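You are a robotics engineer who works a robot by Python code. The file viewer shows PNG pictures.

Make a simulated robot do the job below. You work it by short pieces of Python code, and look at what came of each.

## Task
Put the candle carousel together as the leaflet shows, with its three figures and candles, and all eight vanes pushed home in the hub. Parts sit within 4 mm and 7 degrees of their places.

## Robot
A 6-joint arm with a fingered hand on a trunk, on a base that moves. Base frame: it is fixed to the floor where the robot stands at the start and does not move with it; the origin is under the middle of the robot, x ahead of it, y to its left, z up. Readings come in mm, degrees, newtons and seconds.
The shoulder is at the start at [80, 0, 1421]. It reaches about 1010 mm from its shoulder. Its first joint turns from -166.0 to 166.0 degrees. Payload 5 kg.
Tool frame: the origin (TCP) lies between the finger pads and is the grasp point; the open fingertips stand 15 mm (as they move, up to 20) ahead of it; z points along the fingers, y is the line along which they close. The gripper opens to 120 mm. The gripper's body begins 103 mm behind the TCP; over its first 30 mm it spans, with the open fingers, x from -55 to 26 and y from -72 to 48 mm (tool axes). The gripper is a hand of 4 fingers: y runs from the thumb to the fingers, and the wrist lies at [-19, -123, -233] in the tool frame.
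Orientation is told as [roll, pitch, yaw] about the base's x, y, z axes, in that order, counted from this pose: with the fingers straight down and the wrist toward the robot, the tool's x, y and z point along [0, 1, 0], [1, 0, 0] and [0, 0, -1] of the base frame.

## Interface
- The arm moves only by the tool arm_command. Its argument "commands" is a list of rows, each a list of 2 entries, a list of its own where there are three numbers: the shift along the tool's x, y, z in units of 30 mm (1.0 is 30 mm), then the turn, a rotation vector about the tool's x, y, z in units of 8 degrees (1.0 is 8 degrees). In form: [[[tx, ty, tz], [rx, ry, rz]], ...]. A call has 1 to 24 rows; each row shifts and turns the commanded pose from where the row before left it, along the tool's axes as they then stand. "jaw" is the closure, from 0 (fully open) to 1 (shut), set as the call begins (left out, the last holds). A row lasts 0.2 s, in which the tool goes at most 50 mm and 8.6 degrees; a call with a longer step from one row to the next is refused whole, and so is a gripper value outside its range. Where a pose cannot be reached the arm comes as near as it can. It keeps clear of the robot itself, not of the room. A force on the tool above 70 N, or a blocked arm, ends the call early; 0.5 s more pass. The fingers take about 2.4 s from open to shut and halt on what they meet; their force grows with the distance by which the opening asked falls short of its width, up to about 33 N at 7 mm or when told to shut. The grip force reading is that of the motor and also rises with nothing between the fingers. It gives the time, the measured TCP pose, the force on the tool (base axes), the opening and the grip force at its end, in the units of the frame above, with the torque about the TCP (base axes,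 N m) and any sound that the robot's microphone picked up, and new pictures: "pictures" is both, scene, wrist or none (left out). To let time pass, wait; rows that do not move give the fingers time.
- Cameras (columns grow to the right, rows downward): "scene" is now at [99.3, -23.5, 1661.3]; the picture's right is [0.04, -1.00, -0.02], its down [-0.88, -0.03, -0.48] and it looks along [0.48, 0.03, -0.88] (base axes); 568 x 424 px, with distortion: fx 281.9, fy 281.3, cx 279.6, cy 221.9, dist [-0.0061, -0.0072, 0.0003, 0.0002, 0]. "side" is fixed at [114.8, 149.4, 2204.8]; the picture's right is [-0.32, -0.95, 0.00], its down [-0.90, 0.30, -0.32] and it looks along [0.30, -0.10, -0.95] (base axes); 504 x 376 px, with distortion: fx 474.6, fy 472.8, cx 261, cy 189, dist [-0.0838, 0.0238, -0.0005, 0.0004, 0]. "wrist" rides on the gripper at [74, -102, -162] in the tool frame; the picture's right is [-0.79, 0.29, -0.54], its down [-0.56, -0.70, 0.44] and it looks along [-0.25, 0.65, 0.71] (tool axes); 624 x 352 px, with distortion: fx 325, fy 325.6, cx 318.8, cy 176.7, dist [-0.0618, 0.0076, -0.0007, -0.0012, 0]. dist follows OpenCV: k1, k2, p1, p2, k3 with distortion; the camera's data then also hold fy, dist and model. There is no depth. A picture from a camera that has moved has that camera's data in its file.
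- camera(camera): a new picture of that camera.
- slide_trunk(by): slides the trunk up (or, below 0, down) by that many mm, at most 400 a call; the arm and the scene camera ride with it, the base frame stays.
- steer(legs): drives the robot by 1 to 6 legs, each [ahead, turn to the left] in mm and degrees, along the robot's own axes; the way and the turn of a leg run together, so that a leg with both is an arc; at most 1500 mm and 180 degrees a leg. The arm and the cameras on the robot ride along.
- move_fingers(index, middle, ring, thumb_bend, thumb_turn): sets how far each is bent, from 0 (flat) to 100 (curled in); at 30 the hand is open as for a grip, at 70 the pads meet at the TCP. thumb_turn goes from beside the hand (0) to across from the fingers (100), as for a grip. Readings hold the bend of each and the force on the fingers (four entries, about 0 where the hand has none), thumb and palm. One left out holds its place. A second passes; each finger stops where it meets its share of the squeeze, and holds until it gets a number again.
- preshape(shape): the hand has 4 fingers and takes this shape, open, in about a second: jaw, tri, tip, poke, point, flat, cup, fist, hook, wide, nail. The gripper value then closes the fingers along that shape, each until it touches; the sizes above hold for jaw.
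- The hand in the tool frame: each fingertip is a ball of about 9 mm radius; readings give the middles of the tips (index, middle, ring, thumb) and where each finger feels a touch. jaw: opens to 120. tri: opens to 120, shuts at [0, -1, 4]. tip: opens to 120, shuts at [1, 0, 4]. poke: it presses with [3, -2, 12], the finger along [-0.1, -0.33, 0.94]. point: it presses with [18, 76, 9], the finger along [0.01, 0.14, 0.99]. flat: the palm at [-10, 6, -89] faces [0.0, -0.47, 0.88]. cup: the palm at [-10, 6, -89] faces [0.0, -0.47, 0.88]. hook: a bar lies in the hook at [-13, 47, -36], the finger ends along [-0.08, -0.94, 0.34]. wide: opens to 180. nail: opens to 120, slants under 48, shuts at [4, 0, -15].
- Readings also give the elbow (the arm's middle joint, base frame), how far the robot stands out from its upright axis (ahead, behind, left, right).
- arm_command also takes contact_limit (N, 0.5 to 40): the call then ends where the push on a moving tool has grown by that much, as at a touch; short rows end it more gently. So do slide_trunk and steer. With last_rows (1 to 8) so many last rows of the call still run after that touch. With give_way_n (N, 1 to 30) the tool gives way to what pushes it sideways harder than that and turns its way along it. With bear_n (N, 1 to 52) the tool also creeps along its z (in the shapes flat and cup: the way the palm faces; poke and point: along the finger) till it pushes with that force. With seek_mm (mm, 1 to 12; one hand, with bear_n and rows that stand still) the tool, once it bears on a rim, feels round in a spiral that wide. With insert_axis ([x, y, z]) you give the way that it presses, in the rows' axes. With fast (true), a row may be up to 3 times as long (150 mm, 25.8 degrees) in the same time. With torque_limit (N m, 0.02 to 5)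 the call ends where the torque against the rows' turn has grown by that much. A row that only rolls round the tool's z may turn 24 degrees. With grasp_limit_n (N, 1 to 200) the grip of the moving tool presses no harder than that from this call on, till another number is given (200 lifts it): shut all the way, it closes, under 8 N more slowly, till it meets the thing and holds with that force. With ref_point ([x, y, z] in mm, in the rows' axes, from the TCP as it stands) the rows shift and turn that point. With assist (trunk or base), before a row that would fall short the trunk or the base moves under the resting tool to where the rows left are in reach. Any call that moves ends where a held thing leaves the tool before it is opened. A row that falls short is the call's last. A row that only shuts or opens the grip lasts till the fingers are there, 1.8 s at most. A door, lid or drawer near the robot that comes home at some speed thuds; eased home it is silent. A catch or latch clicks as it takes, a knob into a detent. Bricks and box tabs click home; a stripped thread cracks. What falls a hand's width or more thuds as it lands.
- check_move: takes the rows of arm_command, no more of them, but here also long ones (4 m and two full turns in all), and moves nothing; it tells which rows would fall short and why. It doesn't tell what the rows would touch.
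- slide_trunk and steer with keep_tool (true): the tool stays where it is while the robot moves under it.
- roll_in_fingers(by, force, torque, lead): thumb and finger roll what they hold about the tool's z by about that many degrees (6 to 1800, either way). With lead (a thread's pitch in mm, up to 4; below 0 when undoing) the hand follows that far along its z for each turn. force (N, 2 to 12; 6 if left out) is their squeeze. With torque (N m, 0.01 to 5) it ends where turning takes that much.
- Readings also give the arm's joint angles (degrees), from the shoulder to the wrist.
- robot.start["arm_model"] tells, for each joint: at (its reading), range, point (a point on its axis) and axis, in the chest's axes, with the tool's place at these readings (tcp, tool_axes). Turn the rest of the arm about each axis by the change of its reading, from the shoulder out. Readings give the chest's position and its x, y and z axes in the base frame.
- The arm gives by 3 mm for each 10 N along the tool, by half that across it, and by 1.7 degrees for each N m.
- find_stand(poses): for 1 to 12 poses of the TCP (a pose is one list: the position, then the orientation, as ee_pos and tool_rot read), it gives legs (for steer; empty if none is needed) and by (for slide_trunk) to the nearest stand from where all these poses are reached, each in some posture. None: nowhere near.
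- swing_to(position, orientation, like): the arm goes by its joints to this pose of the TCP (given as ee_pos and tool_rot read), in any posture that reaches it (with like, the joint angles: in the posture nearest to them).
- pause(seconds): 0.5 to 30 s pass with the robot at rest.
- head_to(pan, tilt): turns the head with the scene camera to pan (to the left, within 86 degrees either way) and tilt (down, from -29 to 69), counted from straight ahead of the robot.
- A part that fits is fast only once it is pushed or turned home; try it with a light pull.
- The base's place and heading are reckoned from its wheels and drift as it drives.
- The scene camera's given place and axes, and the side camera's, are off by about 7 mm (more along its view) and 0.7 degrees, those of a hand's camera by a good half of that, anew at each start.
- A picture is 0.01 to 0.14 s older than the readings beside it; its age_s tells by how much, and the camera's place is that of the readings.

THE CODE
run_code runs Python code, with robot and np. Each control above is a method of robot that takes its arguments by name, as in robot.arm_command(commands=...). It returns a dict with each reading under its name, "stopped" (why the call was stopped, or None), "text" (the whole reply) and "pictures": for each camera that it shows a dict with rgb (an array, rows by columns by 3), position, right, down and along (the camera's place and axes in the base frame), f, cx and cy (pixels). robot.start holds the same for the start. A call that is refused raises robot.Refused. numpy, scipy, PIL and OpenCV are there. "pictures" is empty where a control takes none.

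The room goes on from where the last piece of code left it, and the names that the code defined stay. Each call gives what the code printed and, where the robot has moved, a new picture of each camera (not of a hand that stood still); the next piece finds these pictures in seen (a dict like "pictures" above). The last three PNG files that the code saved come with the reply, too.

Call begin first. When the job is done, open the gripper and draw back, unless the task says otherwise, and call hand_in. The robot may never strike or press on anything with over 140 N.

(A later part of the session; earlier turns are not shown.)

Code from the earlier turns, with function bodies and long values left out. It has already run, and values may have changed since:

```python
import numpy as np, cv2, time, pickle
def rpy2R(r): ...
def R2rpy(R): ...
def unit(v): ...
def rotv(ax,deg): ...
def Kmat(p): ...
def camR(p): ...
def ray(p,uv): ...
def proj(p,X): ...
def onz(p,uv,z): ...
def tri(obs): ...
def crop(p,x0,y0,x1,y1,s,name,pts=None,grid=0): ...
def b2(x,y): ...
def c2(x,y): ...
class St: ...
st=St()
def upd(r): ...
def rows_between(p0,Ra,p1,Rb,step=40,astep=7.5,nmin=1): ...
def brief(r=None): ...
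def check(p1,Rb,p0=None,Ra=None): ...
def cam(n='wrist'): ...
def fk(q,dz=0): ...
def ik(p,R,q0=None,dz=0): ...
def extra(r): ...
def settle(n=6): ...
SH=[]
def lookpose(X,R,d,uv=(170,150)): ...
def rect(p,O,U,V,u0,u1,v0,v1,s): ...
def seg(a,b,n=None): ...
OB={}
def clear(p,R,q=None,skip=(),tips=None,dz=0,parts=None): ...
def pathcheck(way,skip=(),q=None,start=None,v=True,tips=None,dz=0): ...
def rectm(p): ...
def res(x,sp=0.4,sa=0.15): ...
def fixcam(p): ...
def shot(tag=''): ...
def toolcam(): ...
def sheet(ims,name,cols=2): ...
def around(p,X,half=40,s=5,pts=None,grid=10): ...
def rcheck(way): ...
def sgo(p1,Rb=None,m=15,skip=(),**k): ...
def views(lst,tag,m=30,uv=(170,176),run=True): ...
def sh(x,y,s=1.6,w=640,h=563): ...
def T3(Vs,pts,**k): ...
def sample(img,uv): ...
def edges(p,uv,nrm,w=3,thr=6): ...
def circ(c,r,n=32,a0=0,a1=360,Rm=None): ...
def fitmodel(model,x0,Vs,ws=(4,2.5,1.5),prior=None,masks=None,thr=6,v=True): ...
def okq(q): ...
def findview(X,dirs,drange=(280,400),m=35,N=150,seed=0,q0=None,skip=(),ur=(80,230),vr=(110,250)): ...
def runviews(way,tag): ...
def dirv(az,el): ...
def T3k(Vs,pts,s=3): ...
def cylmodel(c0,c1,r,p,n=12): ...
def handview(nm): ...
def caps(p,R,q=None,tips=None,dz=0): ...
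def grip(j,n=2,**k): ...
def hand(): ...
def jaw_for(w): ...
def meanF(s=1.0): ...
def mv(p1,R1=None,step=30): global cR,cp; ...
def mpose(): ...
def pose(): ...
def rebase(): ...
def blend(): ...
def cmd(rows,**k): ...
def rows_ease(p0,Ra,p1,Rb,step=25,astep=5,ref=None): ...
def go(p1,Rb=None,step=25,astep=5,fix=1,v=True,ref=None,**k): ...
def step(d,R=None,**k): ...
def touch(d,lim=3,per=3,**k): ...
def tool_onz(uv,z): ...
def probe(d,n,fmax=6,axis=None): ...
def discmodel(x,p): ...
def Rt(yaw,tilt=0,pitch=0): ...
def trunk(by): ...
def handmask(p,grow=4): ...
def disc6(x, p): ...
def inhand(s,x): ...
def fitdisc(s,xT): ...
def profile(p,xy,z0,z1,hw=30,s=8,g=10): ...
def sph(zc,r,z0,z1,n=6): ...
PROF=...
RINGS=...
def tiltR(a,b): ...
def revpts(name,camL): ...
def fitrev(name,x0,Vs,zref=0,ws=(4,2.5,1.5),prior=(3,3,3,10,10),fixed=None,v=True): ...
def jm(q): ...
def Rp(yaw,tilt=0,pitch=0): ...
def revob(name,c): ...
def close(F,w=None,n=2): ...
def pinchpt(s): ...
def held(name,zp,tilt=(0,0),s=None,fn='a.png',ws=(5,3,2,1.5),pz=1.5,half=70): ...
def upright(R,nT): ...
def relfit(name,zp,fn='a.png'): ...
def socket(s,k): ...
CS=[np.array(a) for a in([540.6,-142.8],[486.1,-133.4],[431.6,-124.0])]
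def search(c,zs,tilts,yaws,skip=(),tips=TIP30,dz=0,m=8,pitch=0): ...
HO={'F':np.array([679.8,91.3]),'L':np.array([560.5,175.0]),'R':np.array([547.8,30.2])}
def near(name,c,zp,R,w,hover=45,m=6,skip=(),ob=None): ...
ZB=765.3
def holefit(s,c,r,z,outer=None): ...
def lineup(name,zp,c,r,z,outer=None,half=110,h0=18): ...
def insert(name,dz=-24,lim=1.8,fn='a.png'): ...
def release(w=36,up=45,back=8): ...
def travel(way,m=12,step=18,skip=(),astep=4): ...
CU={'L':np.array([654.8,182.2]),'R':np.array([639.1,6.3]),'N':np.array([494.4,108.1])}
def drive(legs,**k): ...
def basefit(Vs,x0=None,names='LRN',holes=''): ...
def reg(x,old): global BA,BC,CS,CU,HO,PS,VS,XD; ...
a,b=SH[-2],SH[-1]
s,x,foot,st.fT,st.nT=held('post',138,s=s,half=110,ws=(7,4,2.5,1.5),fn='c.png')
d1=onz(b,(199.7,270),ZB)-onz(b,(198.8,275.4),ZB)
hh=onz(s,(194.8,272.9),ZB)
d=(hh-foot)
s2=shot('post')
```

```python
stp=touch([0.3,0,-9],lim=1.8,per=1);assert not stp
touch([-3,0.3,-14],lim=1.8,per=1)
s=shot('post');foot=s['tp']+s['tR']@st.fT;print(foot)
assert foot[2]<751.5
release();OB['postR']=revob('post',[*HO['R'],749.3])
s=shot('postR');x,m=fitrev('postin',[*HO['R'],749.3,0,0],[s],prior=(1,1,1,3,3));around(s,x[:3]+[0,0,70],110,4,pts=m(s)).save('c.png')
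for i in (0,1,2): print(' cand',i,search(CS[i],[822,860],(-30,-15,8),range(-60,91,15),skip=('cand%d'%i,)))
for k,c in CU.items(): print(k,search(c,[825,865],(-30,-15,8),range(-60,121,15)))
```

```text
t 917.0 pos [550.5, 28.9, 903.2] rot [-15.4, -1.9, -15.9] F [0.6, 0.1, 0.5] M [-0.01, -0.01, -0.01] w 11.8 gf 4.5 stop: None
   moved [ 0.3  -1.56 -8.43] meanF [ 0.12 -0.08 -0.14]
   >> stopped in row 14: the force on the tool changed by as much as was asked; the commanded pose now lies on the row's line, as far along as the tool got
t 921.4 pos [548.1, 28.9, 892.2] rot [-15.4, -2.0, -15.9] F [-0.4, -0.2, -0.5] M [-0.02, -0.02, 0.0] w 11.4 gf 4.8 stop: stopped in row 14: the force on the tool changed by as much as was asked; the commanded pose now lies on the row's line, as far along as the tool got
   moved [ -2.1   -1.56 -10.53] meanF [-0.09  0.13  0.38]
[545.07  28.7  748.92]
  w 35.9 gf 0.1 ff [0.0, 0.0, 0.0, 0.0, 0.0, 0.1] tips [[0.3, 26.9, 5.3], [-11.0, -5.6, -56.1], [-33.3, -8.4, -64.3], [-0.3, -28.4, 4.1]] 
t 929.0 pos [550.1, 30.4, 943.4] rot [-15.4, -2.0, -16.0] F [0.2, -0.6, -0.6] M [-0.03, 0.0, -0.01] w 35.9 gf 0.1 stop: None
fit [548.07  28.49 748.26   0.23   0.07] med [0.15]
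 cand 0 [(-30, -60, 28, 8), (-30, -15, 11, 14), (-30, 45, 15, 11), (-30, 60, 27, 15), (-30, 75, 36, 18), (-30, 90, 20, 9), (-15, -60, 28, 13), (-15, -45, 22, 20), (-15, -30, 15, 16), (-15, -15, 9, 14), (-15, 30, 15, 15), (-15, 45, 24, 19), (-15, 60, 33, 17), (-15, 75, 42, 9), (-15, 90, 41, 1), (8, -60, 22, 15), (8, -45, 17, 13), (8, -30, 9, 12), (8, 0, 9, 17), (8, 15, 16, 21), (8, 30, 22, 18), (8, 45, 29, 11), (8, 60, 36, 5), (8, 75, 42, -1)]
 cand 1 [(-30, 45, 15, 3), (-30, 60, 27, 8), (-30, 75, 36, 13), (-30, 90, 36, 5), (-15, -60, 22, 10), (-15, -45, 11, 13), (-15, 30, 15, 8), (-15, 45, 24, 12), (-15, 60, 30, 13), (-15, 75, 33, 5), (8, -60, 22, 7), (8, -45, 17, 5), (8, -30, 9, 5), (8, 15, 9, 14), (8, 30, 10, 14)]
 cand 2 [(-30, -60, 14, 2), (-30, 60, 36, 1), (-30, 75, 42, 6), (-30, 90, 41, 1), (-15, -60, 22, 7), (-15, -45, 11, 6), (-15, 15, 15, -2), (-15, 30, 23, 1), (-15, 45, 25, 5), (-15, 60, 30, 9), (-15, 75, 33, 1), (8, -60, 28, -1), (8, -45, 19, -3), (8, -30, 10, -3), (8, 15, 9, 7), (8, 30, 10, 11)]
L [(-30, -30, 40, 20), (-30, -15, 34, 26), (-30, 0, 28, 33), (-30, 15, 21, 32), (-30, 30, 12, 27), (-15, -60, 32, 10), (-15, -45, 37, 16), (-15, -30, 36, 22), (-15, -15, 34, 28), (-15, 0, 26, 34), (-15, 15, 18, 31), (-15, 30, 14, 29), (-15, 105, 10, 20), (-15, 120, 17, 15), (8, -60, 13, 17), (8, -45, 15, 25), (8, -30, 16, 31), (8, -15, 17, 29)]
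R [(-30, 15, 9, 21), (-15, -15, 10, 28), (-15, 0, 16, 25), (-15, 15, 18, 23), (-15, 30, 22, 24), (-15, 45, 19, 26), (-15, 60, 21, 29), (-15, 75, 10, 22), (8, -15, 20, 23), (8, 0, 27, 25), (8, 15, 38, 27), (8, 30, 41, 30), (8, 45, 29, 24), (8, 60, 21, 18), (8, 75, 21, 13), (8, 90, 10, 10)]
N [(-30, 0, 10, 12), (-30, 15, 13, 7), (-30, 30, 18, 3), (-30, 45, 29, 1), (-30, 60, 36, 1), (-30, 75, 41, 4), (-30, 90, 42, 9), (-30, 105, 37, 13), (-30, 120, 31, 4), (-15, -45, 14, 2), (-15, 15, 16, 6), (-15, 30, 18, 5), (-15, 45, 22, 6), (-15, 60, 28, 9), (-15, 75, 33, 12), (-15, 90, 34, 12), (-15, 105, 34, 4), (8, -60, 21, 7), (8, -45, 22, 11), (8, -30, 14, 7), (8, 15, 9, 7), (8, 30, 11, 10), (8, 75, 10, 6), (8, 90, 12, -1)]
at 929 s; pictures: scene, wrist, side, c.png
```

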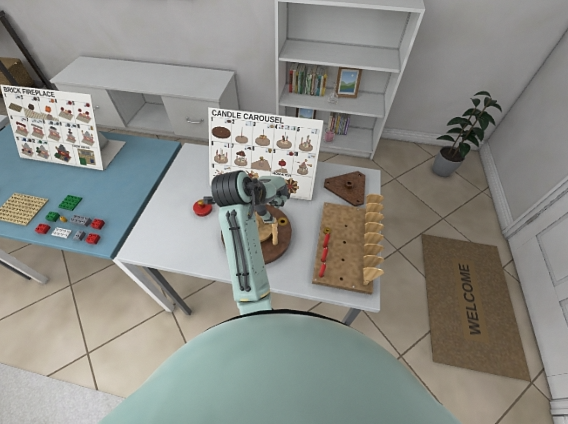

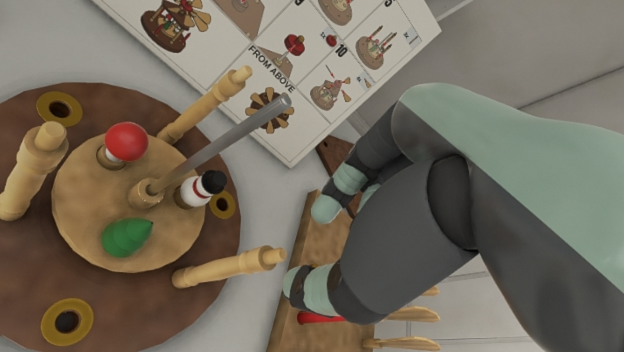

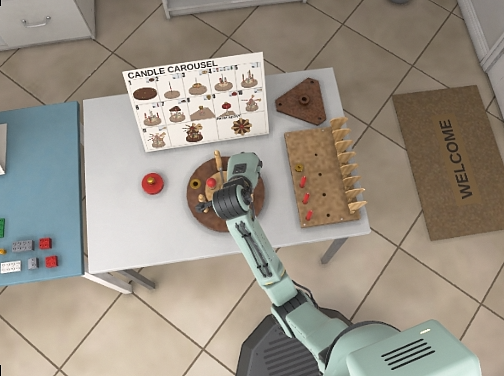

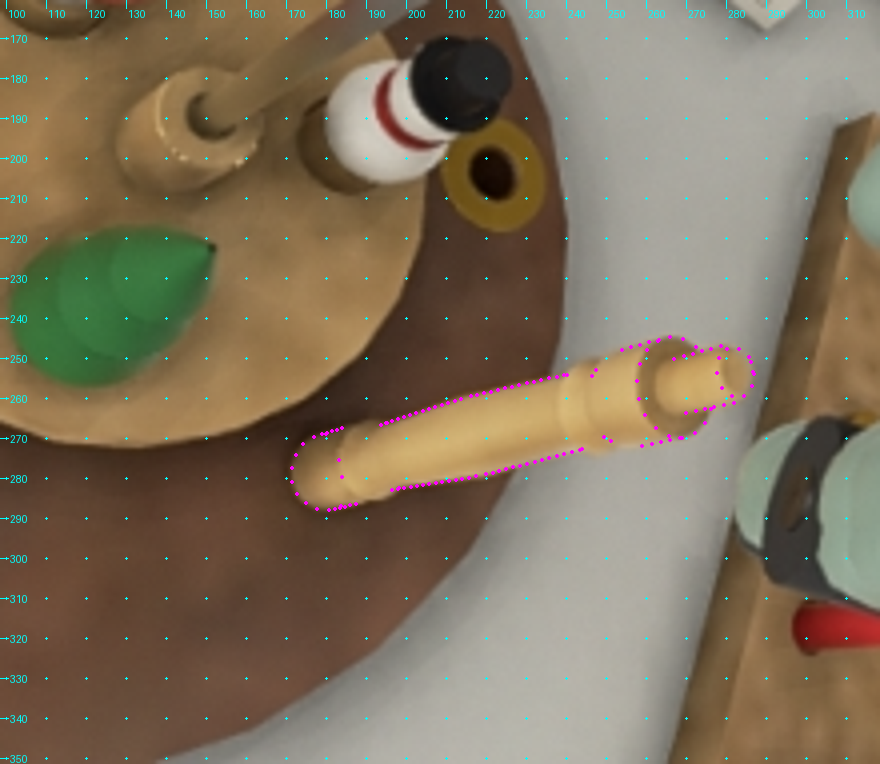

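```python
grip(jaw_for(30))
Rg=Rp(50,-15);p,R=pose()
travel([(p+[-10,-30,50],R),([540,-130,950],Rp(20,-15)),([541,-143,900],Rg)])
c,e=near('candin',[*CS[0],745],79,Rg,30,ob='cand0')
```

```text
w 28.2 gf 0.1 ff [0.0, 0.0, 0.0, 0.1, 0.0, 0.0] tips [[1.3, 23.6, 4.6], [-11.1, -4.0, -54.5], [-33.3, -8.4, -64.3], [0.1, -24.8, 3.4]] 
[538.72   1.17 995.51] [-15.4   -2.   -15.95] clear (49.9, 'f0', 'postR') ikerr 0.0 jump 4 [ -11.28   18.62    0.    122.59  -29.79 -106.53    4.55]
[ 540. -130.  950.] [-14.97  -3.26  18.9 ] clear (80.8, 'f0', 'postR') ikerr 0.0 jump 10 [ 19.51  12.72   0.   121.13  14.08 -92.54 -37.31]
[ 541. -143.  900.] [-14.97  -3.26  48.9 ] clear (42.1, 'th', 'cand0') ikerr 0.0 jump 7 [ 28.46  15.69   0.   106.93  36.24 -95.84 -69.67]
t 946.0 pos [541.7, -143.5, 898.7] rot [-14.9, -3.2, 48.7] F [-0.1, 0.9, 0.2] M [0.02, 0.0, 0.03] w 28.2 gf 0.1 stop: None
[ 541.33 -142.62  873.37] [-14.97  -3.26  48.9 ] clear (41.3, 'th', 'cand1') ikerr 0.0 jump 2 [ 26.42  14.1    0.   104.28  34.47 -91.63 -70.97]
[ 541.33 -142.62  828.37] [-14.97  -3.26  48.9 ] clear (27.7, 'th', 'cand1') ikerr 0.0 jump 3 [ 26.47  12.16   0.    99.04  34.58 -85.75 -75.07]
t 954.0 pos [539.9, -143.8, 873.1] rot [-14.9, -3.2, 48.7] F [1.2, -0.9, 0.1] M [-0.02, 0.02, 0.02] w 28.2 gf 0.1 stop: None
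fit [ 541.32 -142.78  745.02    0.08    0.01] med [0.17]
hover err [0.03 0.54 0.02]
t 959.5 pos [540.9, -143.4, 827.5] rot [-14.9, -3.2, 48.7] F [-0.5, 0.1, -0.6] M [-0.02, 0.0, -0.03] w 28.2 gf 0.0 stop: None
fit [ 541.12 -143.18  824.03    0.38    0.09] med [0.2]
pinch err [-0.13 -0.16  0.84]
at 960 s; pictures: scene, wrist, side, a.png
```

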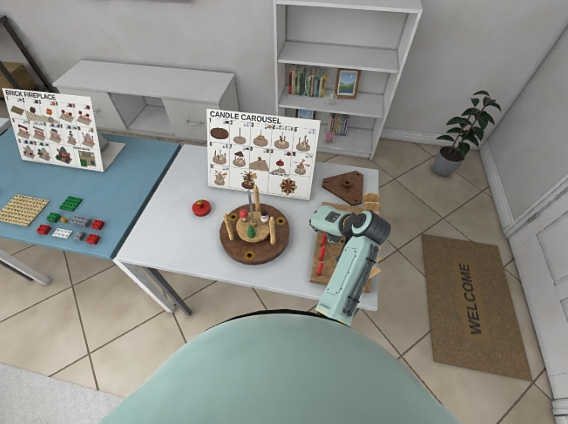

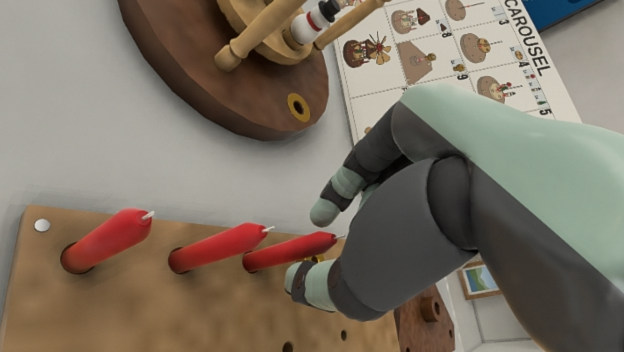

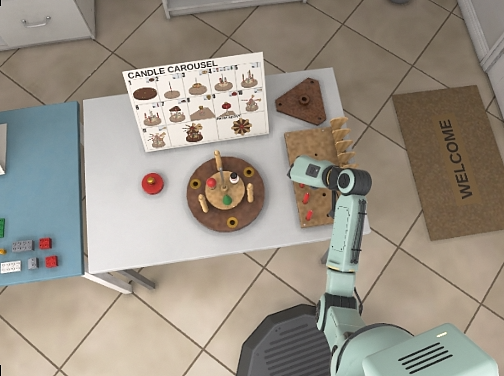

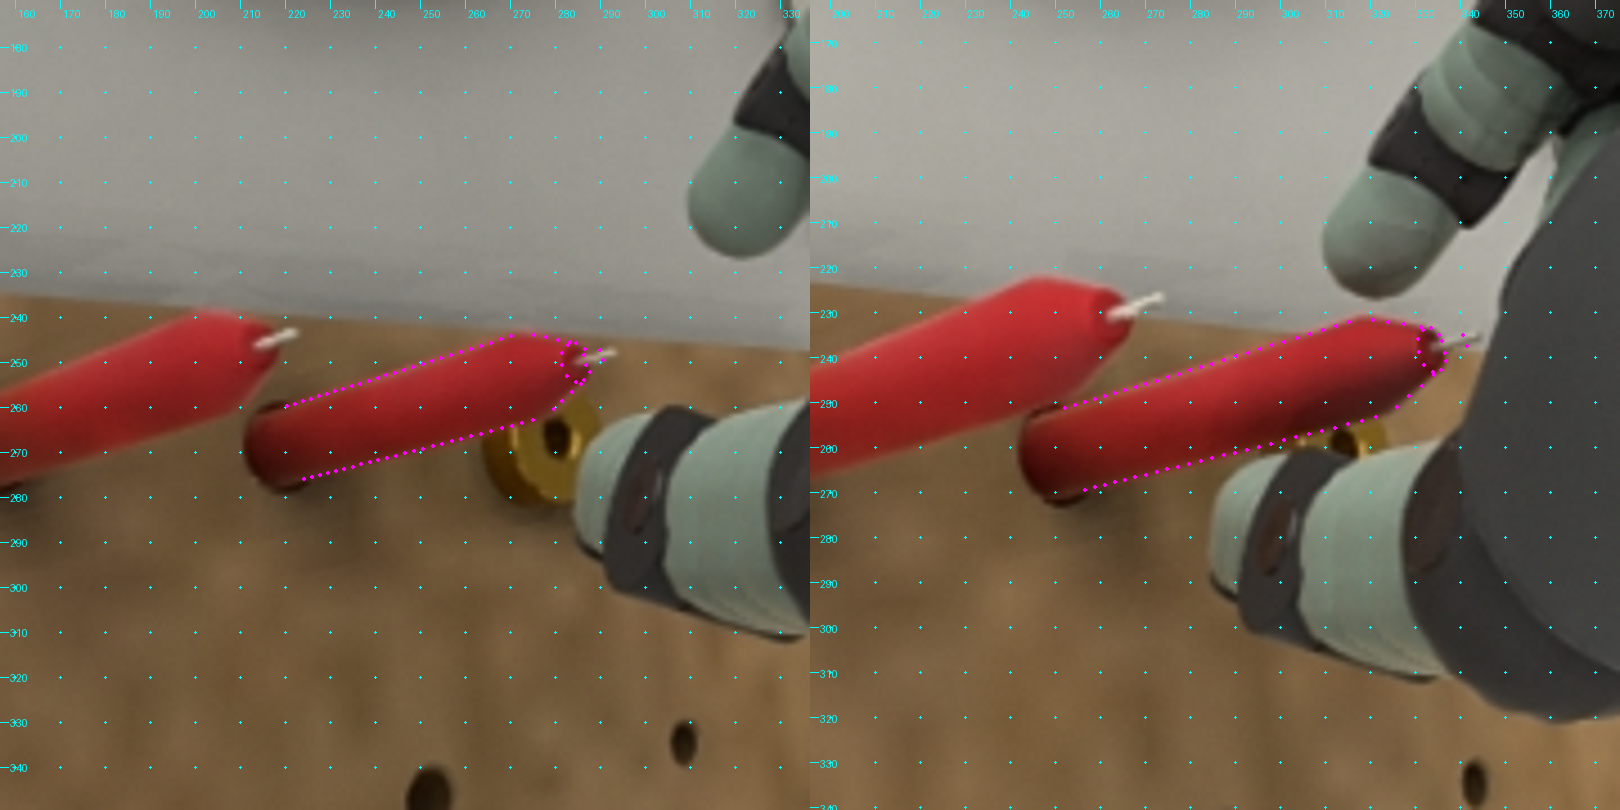

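```python
for i in (1,2):
    x,m=fitrev('candin',[*CS[i],745,0,0],SH[-2:],prior=(4,4,.15,.1,.1));CS[i]=x[:2]
close(4,w=20)
assert min(st.r['finger forces'][0],st.r['finger forces'][4])>2
touch([0,0,24],lim=2.5,per=1.5);hand()
step([0,0,8],step=5)
s=shot('cand');x,m=fitrev('candin',[*pinchpt(s),0,0],[s],zref=79,prior=(.4,.4,1.5,.7,.7))
n=tiltR(*x[3:5])[:,2]
L=fitmodel(lambda y,p:circ(x[:3]-n*y[0],6.6,12,a0=np.degrees(np.arctan2(*(p['position']-x[:3])[[1,0]]))-70,a1=np.degrees(np.arctan2(*(p['position']-x[:3])[[1,0]]))+80),[76],[s],ws=(7,3,1.5))
sheet([around(s,x[:3]-n*35,70,6,pts=np.vstack([m(s),circ(x[:3]-n*L[0],6.6,12)[0]])),profile(s,x[:2],760,890,hw=20,s=6.4)],'a.png')
```

```text
fit [ 485.78 -133.34  745.87    0.11    0.2 ] med [0.18, 0.24]
fit [ 429.9  -125.03  745.26   -0.79    1.59] med [0.2, 0.28]
  w 18.7 gf 0.0 ff [0.0, 0.0, 0.0, 0.0, 0.0, 0.1] tips [[2.1, 19.2, 5.3], [-11.3, -4.0, -55.6], [-33.5, -8.5, -66.7], [-0.2, -19.9, 4.4]] 
  w 9.8 gf 3.8 ff [4.6, 0.1, 0.0, 0.0, 4.7, 0.0] tips [[1.9, 14.2, 5.8], [-11.1, -4.2, -60.7], [-33.9, -7.9, -69.9], [0.2, -14.8, 4.1]] [[1.8, 7.5, 5.0], None, None, [0.1, -7.2, 4.3]]
  w 6.9 gf 4.8 ff [3.9, 0.1, 0.0, 0.0, 4.0, 0.0] tips [[1.9, 14.2, 5.8], [-11.0, -4.4, -64.9], [-33.2, -7.3, -74.3], [0.8, -14.2, 3.6]] [[1.4, 7.0, 4.4], None, None, [1.4, -6.6, 5.6]]
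t 968.0 pos [539.7, -142.2, 851.9] rot [-14.9, -3.2, 48.7] F [-0.1, 0.6, 0.1] M [-0.01, 0.02, 0.0] w 6.9 gf 3.9 stop: None
   moved [-1.63  0.11 24.04] meanF [-0.06 -0.2  -0.07]
  w 7.7 gf 4.0 ff [4.4, 0.1, 0.1, 0.1, 4.3, 0.0] tips [[1.9, 14.2, 5.8], [-11.0, -4.4, -64.9], [-33.2, -7.3, -74.3], [0.1, -15.9, 4.2]] [[1.4, 6.5, 5.4], None, None, [0.7, -5.3, 2.8]]
t 970.6 pos [540.5, -143.0, 859.4] rot [-14.9, -3.2, 48.7] F [0.2, -0.7, 0.1] M [0.01, -0.04, -0.02] w 7.8 gf 4.3 stop: None
fit [ 540.2  -143.06  856.07   -0.83   -0.02] med [0.25]
fit [80.54] med [0.12]
at 971 s; pictures: scene, wrist, side, a.png
```

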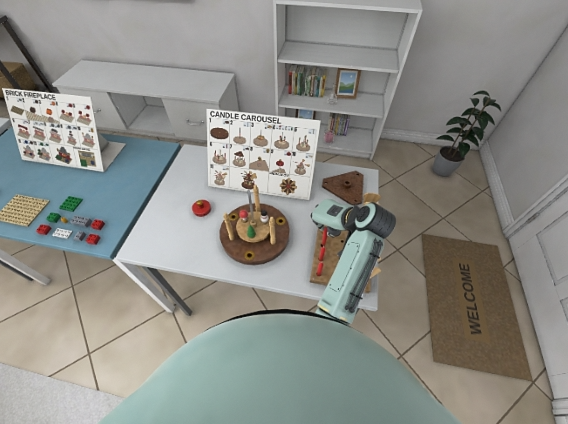

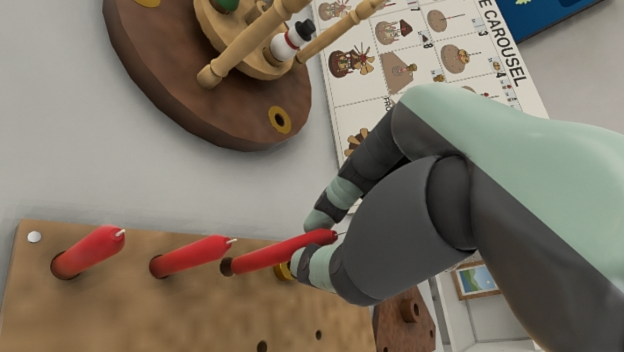

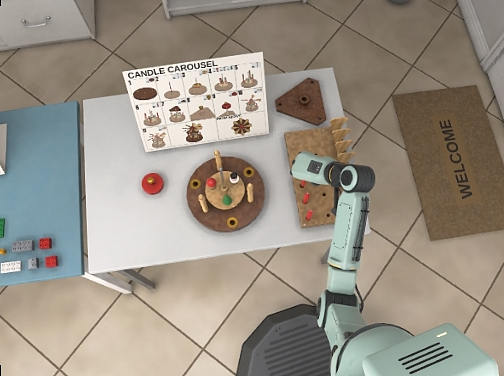

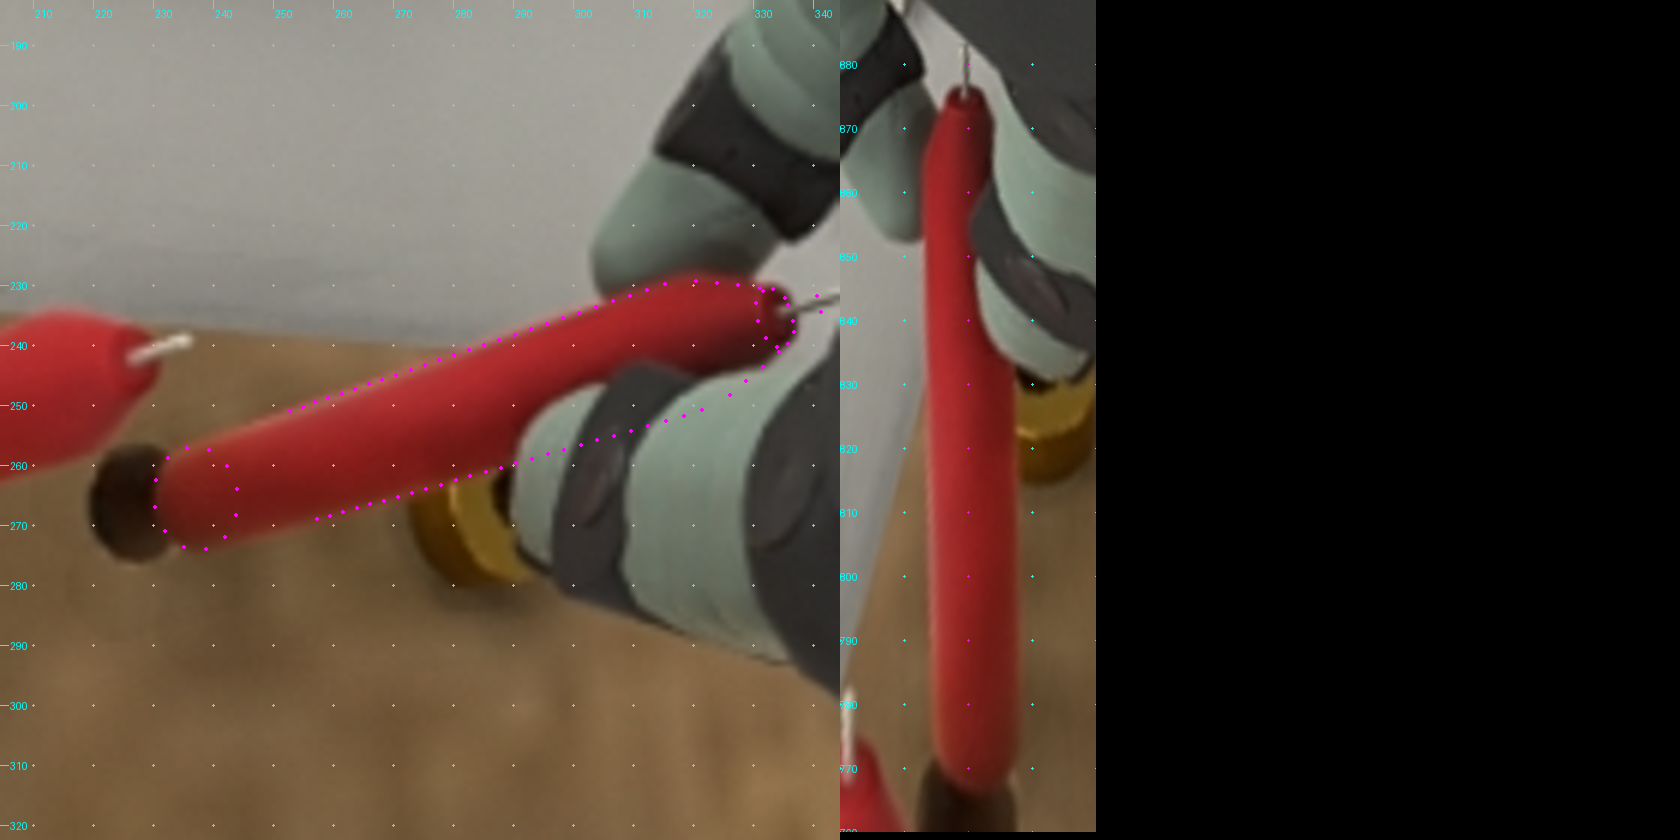

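```python
CS[2]=CS[1]+(CS[1]-CS[0])
def lineup(name,zp,c,r,z,outer=None,half=110,h0=20):
    R=upright(pose()[1],st.nT);T=np.r_[c[:2],z];ds=[]
    go(T+[0,0,h0]-R@st.fT,R,step=8)
    ims=[]
    for h in (h0-5,4.0):
        s=shot(name);n=s['tR']@st.nT
        s,x,foot,st.fT,st.nT=held(name,zp,tilt=(-np.degrees(np.arcsin(n[1])),np.degrees(np.arcsin(n[0]))),s=s,half=half,ws=(4,2.5,1.5),fn='a.png')
        hh=holefit(s,c,r,z,outer);d=hh-foot;ds.append(pose()[0][:2]+d[:2]);print('hole',hh,'d',d)
        ims.append(around(s,(hh+foot)/2,25,11,pts=np.vstack([circ(hh,r,16)[0],[foot]]),grid=5))
        go(np.r_[ds[-1]*.65+ds[0]*.35,pose()[0][2]+d[2]+h],step=3)
    s=shot(name);ft=s['tp']+s['tR']@st.fT;ims.append(around(s,hh,25,11,grid=5,pts=circ(ft,PROF[name][1][1]-.4,16)[0]));sheet(ims,'l.png',3)
step([0,0,60],step=12)
s,x,foot,st.fT,st.nT=held('cand',79,fn='c.png',half=70)
R=upright(Rp(-15,-15),st.nT);pT=np.r_[CU['L'],766.3]-R@st.fT
travel([([640,-100,1020],upright(Rp(15,-15),st.nT)),([700,40,1045],R),([690,190,1030],R),(pT+[10,15,90],R),(pT+[0,0,35],R)],step=16)
lineup('cand',79,CU['L'],8,765.6,outer=17,half=70)
```

```text
t 974.9 pos [542.0, -142.9, 917.4] rot [-14.9, -3.2, 48.7] F [-0.2, -0.8, 0.3] M [0.01, 0.01, 0.01] w 7.8 gf 4.1 stop: None
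fit [ 545.29 -142.14  913.39   -1.73    1.95] med [0.23]
held: off [2.79 1.5  0.08] tilt [-1.73  1.95] foot [ 542.59 -144.52  834.47]
[ 640. -100. 1020.] [-15.28  -5.86  13.92] clear (96.6, 'th', 'cand1') ikerr 0.0 jump 9 [  9.74  27.17   0.   110.37   4.34 -92.25 -26.52]
[ 700.   40. 1045.] [-15.28  -5.86 -16.08] clear (108.1, 'th', 'rod') ikerr 0.0 jump 7 [-13.65  39.38   0.    91.59 -31.75 -95.2   11.61]
[ 690.  190. 1030.] [-15.28  -5.86 -16.08] clear (88.7, 'th', 'rod') ikerr 0.0 jump 3 [-27.61  43.6    0.    79.89 -38.97 -95.56  25.04]
[663.69 198.7  940.23] [-15.28  -5.86 -16.08] clear (80.6, 'th', 'postL') ikerr 0.0 jump 3 [-29.44  35.7    0.    78.71 -39.55 -89.53  32.03]
[653.69 183.7  885.23] [-15.28  -5.86 -16.08] clear (49.9, 'th', 'postL') ikerr 0.0 jump 3 [-28.57  31.16   0.    77.25 -39.4  -84.39  35.22]
t 992.8 pos [655.1, 185.3, 885.8] rot [-15.4, -5.6, -16.4] F [-1.1, -0.3, -0.5] M [0.0, 0.01, -0.03] w 8.3 gf 4.0 stop: None
t 997.5 pos [655.2, 184.7, 870.2] rot [-15.4, -5.6, -16.4] F [0.8, -0.4, -0.7] M [0.01, 0.01, 0.0] w 8.3 gf 3.5 stop: None
fit [654.18 186.61 868.26   0.35  -0.87] med [0.2]
held: off [-1.4   2.83  3.83] tilt [ 0.35 -0.87] foot [655.38 187.08 789.27]
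fit [655.47 180.93] med [0.22]
hole [655.47 180.93 765.6 ] d [  0.09  -6.15 -23.67]
t 1000.3 pos [654.5, 179.5, 859.9] rot [-15.4, -5.6, -16.4] F [-0.4, 0.3, 0.1] M [0.03, 0.02, 0.0] w 8.3 gf 3.8 stop: None
fit [653.52 181.47 858.72  -0.52  -1.02] med [0.19]
held: off [-0.76  2.26  4.83] tilt [-0.52 -1.02] foot [654.93 180.75 779.73]
fit [654.43 182.28] med [0.19]
hole [654.43 182.28 765.6 ] d [ -0.5    1.53 -14.13]
t 1002.7 pos [653.3, 179.5, 851.1] rot [-15.4, -5.6, -16.4] F [0.5, -0.7, 0.0] M [-0.01, -0.03, 0.06] w 8.3 gf 4.4 stop: None
at 1003 s; pictures: scene, wrist, side, c.png, a.png, l.png
```

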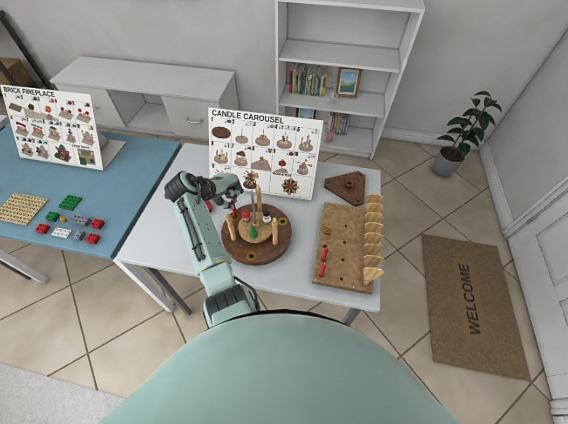

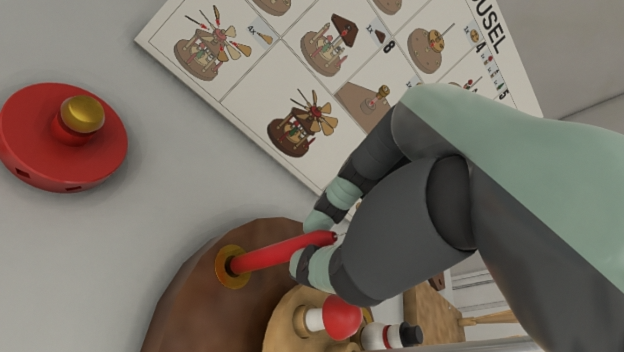

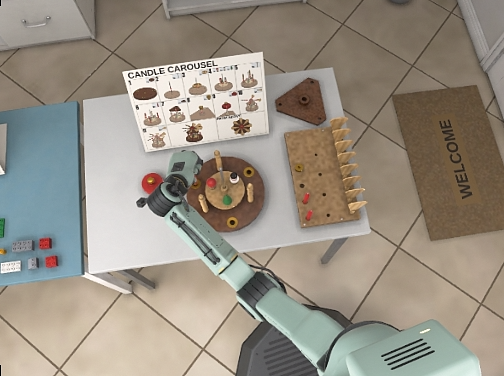

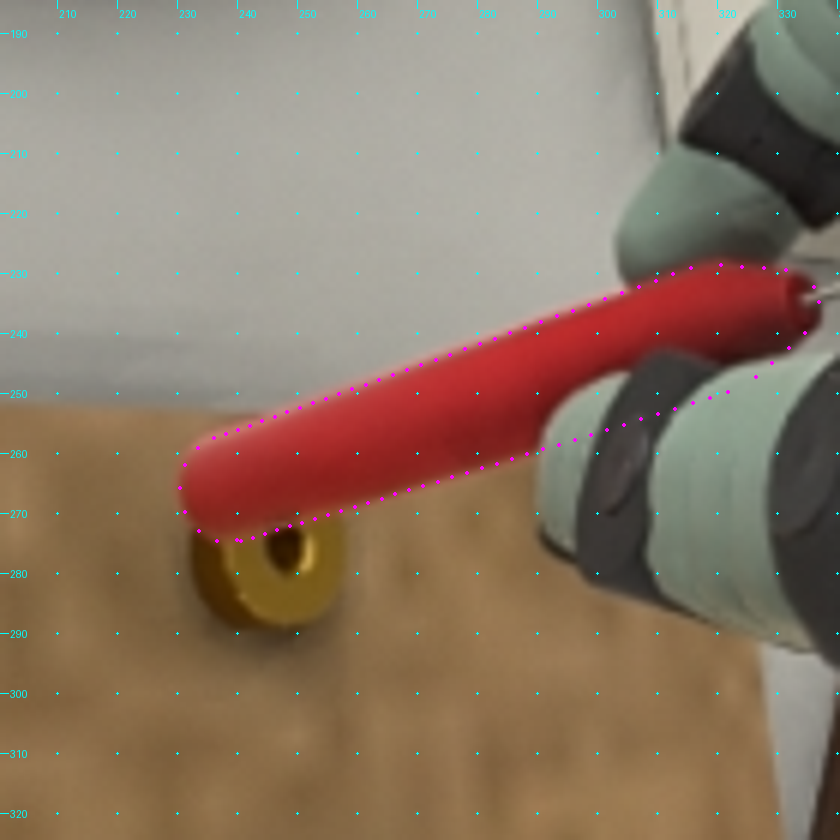

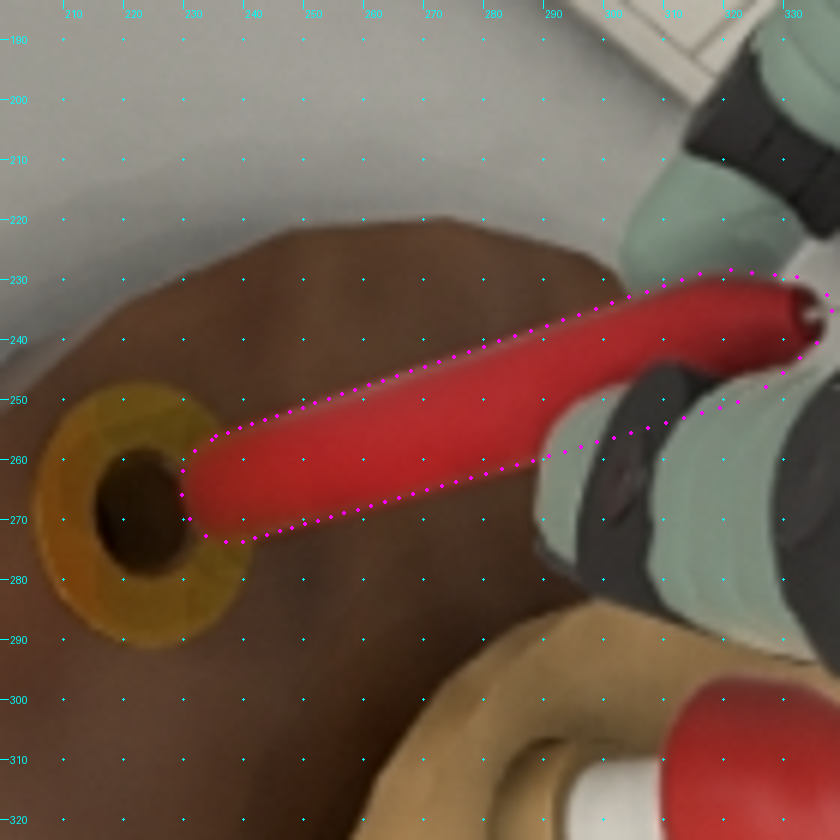

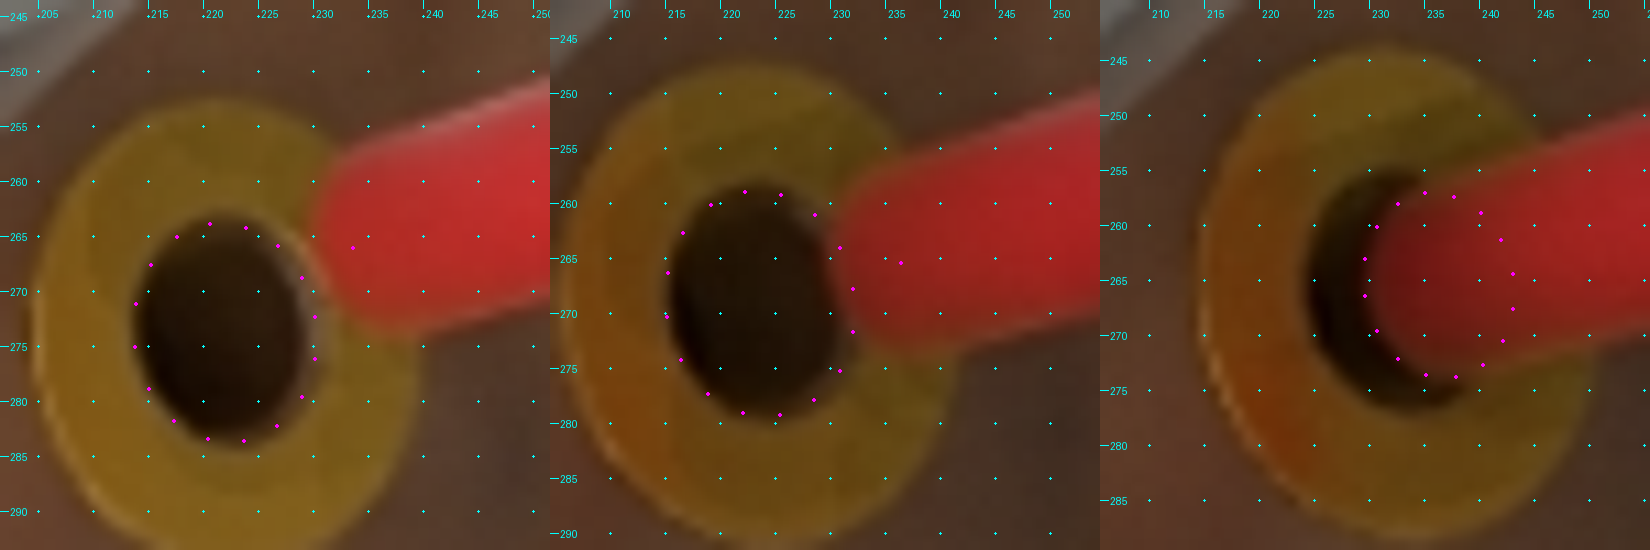

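```python
def held(name,zp,tilt=(0,0),s=None,fn='a.png',ws=(5,3,2,1.5),half=70):
    s=s or shot(name);pp=pinchpt(s);v=unit(pp-s['position']);e1=unit(np.cross(v,[0,0,1]));e2=np.cross(v,e1)
    X,T=revpts(name,tiltR(*tilt).T@(s['position']-pp)+[0,0,zp])
    def model(y,p):
        Rm=tiltR(*y[2:4]);return (X-[0,0,zp])@Rm.T+pp+e1*y[0]+e2*y[1],T@Rm.T
    y=fitmodel(model,[0,0,*tilt],[s],ws=ws,prior=(1,1,8,8),v=False);x=np.r_[pp+e1*y[0]+e2*y[1],y[2:]]
    n=tiltR(*x[3:5])[:,2];foot=x[:3]-n*zp
    print('held: off',x[:3]-pp,'tilt',x[3:],'foot',foot)
    around(s,(x[:3]+foot)/2,half,420/half,pts=proj(s,model(y,s)[0])[:0] if False else model(y,s)[0]).save(fn)
    return s,x,foot,s['tR'].T@(foot-s['tp']),s['tR'].T@n
PROF['cand']=[(-.5,6.2),(0.3,6.8)]+PROF['cand'][2:];RINGS['cand']=[(0,6.6)]
for s in SH[-4:]:
    s,x,foot,st.fT,st.nT=held('cand',79,s=s)
hh=holefit(SH[-2],CU['L'],8,765.6,17)-SH[-2]['tp']+SH[-2]['tp'];h2=holefit(s,CU['L'],8,765.6,17);print(hh,h2,h2-foot)
```

```text
held: off [1.11 1.29 1.36] tilt [-1.45  0.95] foot [ 542.29 -144.36  835.7 ]
held: off [ 0.68 -0.8   1.27] tilt [ 1.43 -0.26] foot [656.61 184.95 786.72]
held: off [ 0.84 -0.84  1.41] tilt [-0.12 -1.03] foot [656.54 178.21 776.31]
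held: off [ 0.63 -0.59  1.02] tilt [3.11 0.76] foot [652.99 182.92 766.58]
fit [654.43 182.28] med [0.19]
fit [654.51 180.74] med [0.19]
[654.43 182.28 765.6 ] [654.51 180.74 765.6 ] [ 1.53 -2.17 -0.98]
at 1003 s; pictures: a.png
```

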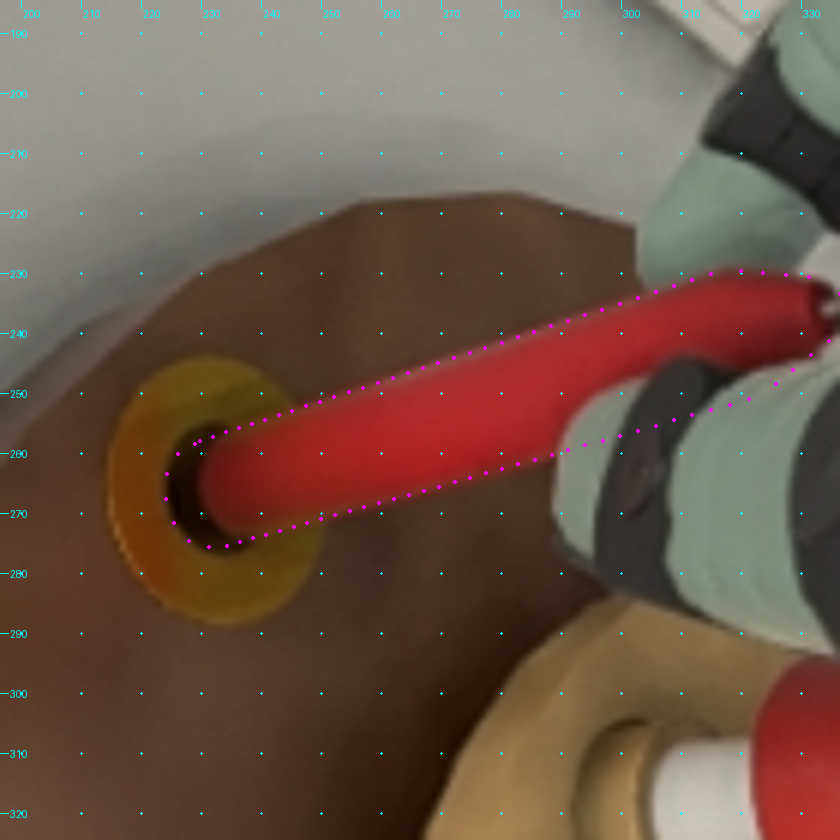

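```python
import inspect
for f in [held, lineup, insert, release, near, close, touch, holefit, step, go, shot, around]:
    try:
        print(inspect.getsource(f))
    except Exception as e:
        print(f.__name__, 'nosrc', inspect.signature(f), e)
print(pose(), mpose())
print(CU)
```

```text
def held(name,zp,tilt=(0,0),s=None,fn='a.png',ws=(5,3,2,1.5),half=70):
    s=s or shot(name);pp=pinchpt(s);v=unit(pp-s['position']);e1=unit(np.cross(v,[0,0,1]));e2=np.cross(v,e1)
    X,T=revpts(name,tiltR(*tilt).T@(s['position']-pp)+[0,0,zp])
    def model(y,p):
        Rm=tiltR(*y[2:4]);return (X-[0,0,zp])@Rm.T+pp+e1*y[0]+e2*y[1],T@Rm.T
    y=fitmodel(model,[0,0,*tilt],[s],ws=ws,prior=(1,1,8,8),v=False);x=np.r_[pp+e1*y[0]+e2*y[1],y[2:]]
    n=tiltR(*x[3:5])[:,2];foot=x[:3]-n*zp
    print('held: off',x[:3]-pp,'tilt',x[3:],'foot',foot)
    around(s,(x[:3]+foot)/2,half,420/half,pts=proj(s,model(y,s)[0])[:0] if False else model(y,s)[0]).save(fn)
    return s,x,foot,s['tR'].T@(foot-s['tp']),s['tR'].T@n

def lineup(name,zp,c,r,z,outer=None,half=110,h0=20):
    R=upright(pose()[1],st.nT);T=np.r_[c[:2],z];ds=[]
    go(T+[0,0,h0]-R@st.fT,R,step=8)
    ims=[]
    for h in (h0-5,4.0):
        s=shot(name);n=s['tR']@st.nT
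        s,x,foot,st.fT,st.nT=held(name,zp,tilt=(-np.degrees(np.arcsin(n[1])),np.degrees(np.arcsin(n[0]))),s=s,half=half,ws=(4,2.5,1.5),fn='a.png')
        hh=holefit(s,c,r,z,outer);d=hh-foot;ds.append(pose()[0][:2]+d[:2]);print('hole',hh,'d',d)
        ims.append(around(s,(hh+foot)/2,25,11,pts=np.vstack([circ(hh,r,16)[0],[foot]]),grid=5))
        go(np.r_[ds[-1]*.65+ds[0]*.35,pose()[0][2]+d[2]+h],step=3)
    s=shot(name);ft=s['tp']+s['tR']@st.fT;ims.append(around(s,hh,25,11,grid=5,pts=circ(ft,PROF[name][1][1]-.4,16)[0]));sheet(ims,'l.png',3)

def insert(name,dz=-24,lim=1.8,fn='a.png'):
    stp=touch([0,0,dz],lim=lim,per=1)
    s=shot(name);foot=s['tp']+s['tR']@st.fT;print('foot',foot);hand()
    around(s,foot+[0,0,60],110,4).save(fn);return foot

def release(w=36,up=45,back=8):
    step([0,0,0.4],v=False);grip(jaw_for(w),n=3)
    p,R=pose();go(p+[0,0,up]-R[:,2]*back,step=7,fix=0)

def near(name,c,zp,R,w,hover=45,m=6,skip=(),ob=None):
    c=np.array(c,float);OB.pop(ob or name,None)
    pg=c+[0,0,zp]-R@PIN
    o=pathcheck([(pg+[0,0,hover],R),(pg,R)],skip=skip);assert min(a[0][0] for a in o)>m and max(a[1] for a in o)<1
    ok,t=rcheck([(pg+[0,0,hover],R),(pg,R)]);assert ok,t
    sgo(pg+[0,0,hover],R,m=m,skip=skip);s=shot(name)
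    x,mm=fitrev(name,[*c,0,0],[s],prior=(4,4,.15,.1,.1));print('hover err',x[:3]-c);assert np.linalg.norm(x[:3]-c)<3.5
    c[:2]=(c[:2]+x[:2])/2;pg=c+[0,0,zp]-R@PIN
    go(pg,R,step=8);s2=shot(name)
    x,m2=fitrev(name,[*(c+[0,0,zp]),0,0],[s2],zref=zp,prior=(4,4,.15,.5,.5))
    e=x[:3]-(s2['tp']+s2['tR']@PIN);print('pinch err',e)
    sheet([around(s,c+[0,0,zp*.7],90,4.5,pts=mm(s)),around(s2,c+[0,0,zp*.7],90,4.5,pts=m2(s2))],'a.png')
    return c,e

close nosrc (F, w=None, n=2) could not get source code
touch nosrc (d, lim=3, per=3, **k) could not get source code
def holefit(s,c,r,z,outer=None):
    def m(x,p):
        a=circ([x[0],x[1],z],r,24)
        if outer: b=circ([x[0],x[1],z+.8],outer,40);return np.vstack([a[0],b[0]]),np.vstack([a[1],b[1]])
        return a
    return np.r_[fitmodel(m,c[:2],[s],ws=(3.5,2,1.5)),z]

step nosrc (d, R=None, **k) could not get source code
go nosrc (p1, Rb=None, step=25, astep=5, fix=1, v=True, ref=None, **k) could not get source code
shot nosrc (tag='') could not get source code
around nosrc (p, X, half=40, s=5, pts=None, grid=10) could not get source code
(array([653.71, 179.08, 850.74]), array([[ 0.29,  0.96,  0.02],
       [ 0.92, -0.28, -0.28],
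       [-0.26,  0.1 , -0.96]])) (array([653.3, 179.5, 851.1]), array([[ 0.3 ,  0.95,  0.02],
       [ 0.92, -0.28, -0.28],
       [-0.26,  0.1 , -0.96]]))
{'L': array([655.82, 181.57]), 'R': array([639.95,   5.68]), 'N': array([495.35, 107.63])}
at 1003 s; pictures: none, as the robot has not moved
```

```python
s,x,foot,st.fT,st.nT=held('cand',79,s=SH[-2])
step([0,0,9])
s=shot('cand');n=s['tR']@st.nT
s,x,foot,fT,nT=held('cand',79,tilt=(-np.degrees(np.arcsin(n[1])),np.degrees(np.arcsin(n[0]))),s=s,ws=(4,2.5,1.5),fn='a.png')
print(fT,st.fT,nT,st.nT)
hh=holefit(s,CU['L'],8,765.6,17);print(hh,hh-foot)
around(s,(hh+foot)/2,30,11,pts=np.vstack([circ(hh,8,16)[0],circ(foot,6.8,16)[0]]),grid=5).save('b.png')
```

```text
held: off [ 0.84 -0.84  1.41] tilt [-0.12 -1.03] foot [656.54 178.21 776.31]
t 1004.1 pos [655.3, 178.1, 859.1] rot [-15.4, -5.6, -16.4] F [0.1, 0.7, 0.0] M [0.01, 0.02, -0.01] w 8.3 gf 4.4 stop: None
held: off [ 1.26 -1.11  1.96] tilt [ 0.31 -0.49] foot [657.16 177.36 775.36]
[21.79 -5.97 79.24] [21.73 -5.64 79.85] [-0.27  0.09 -0.96] [-0.27  0.08 -0.96]
fit [655.25 180.63] med [0.15]
[655.25 180.63 765.6 ] [-1.91  3.27 -9.76]
at 1004 s; pictures: scene, wrist, side, a.png, b.png
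```

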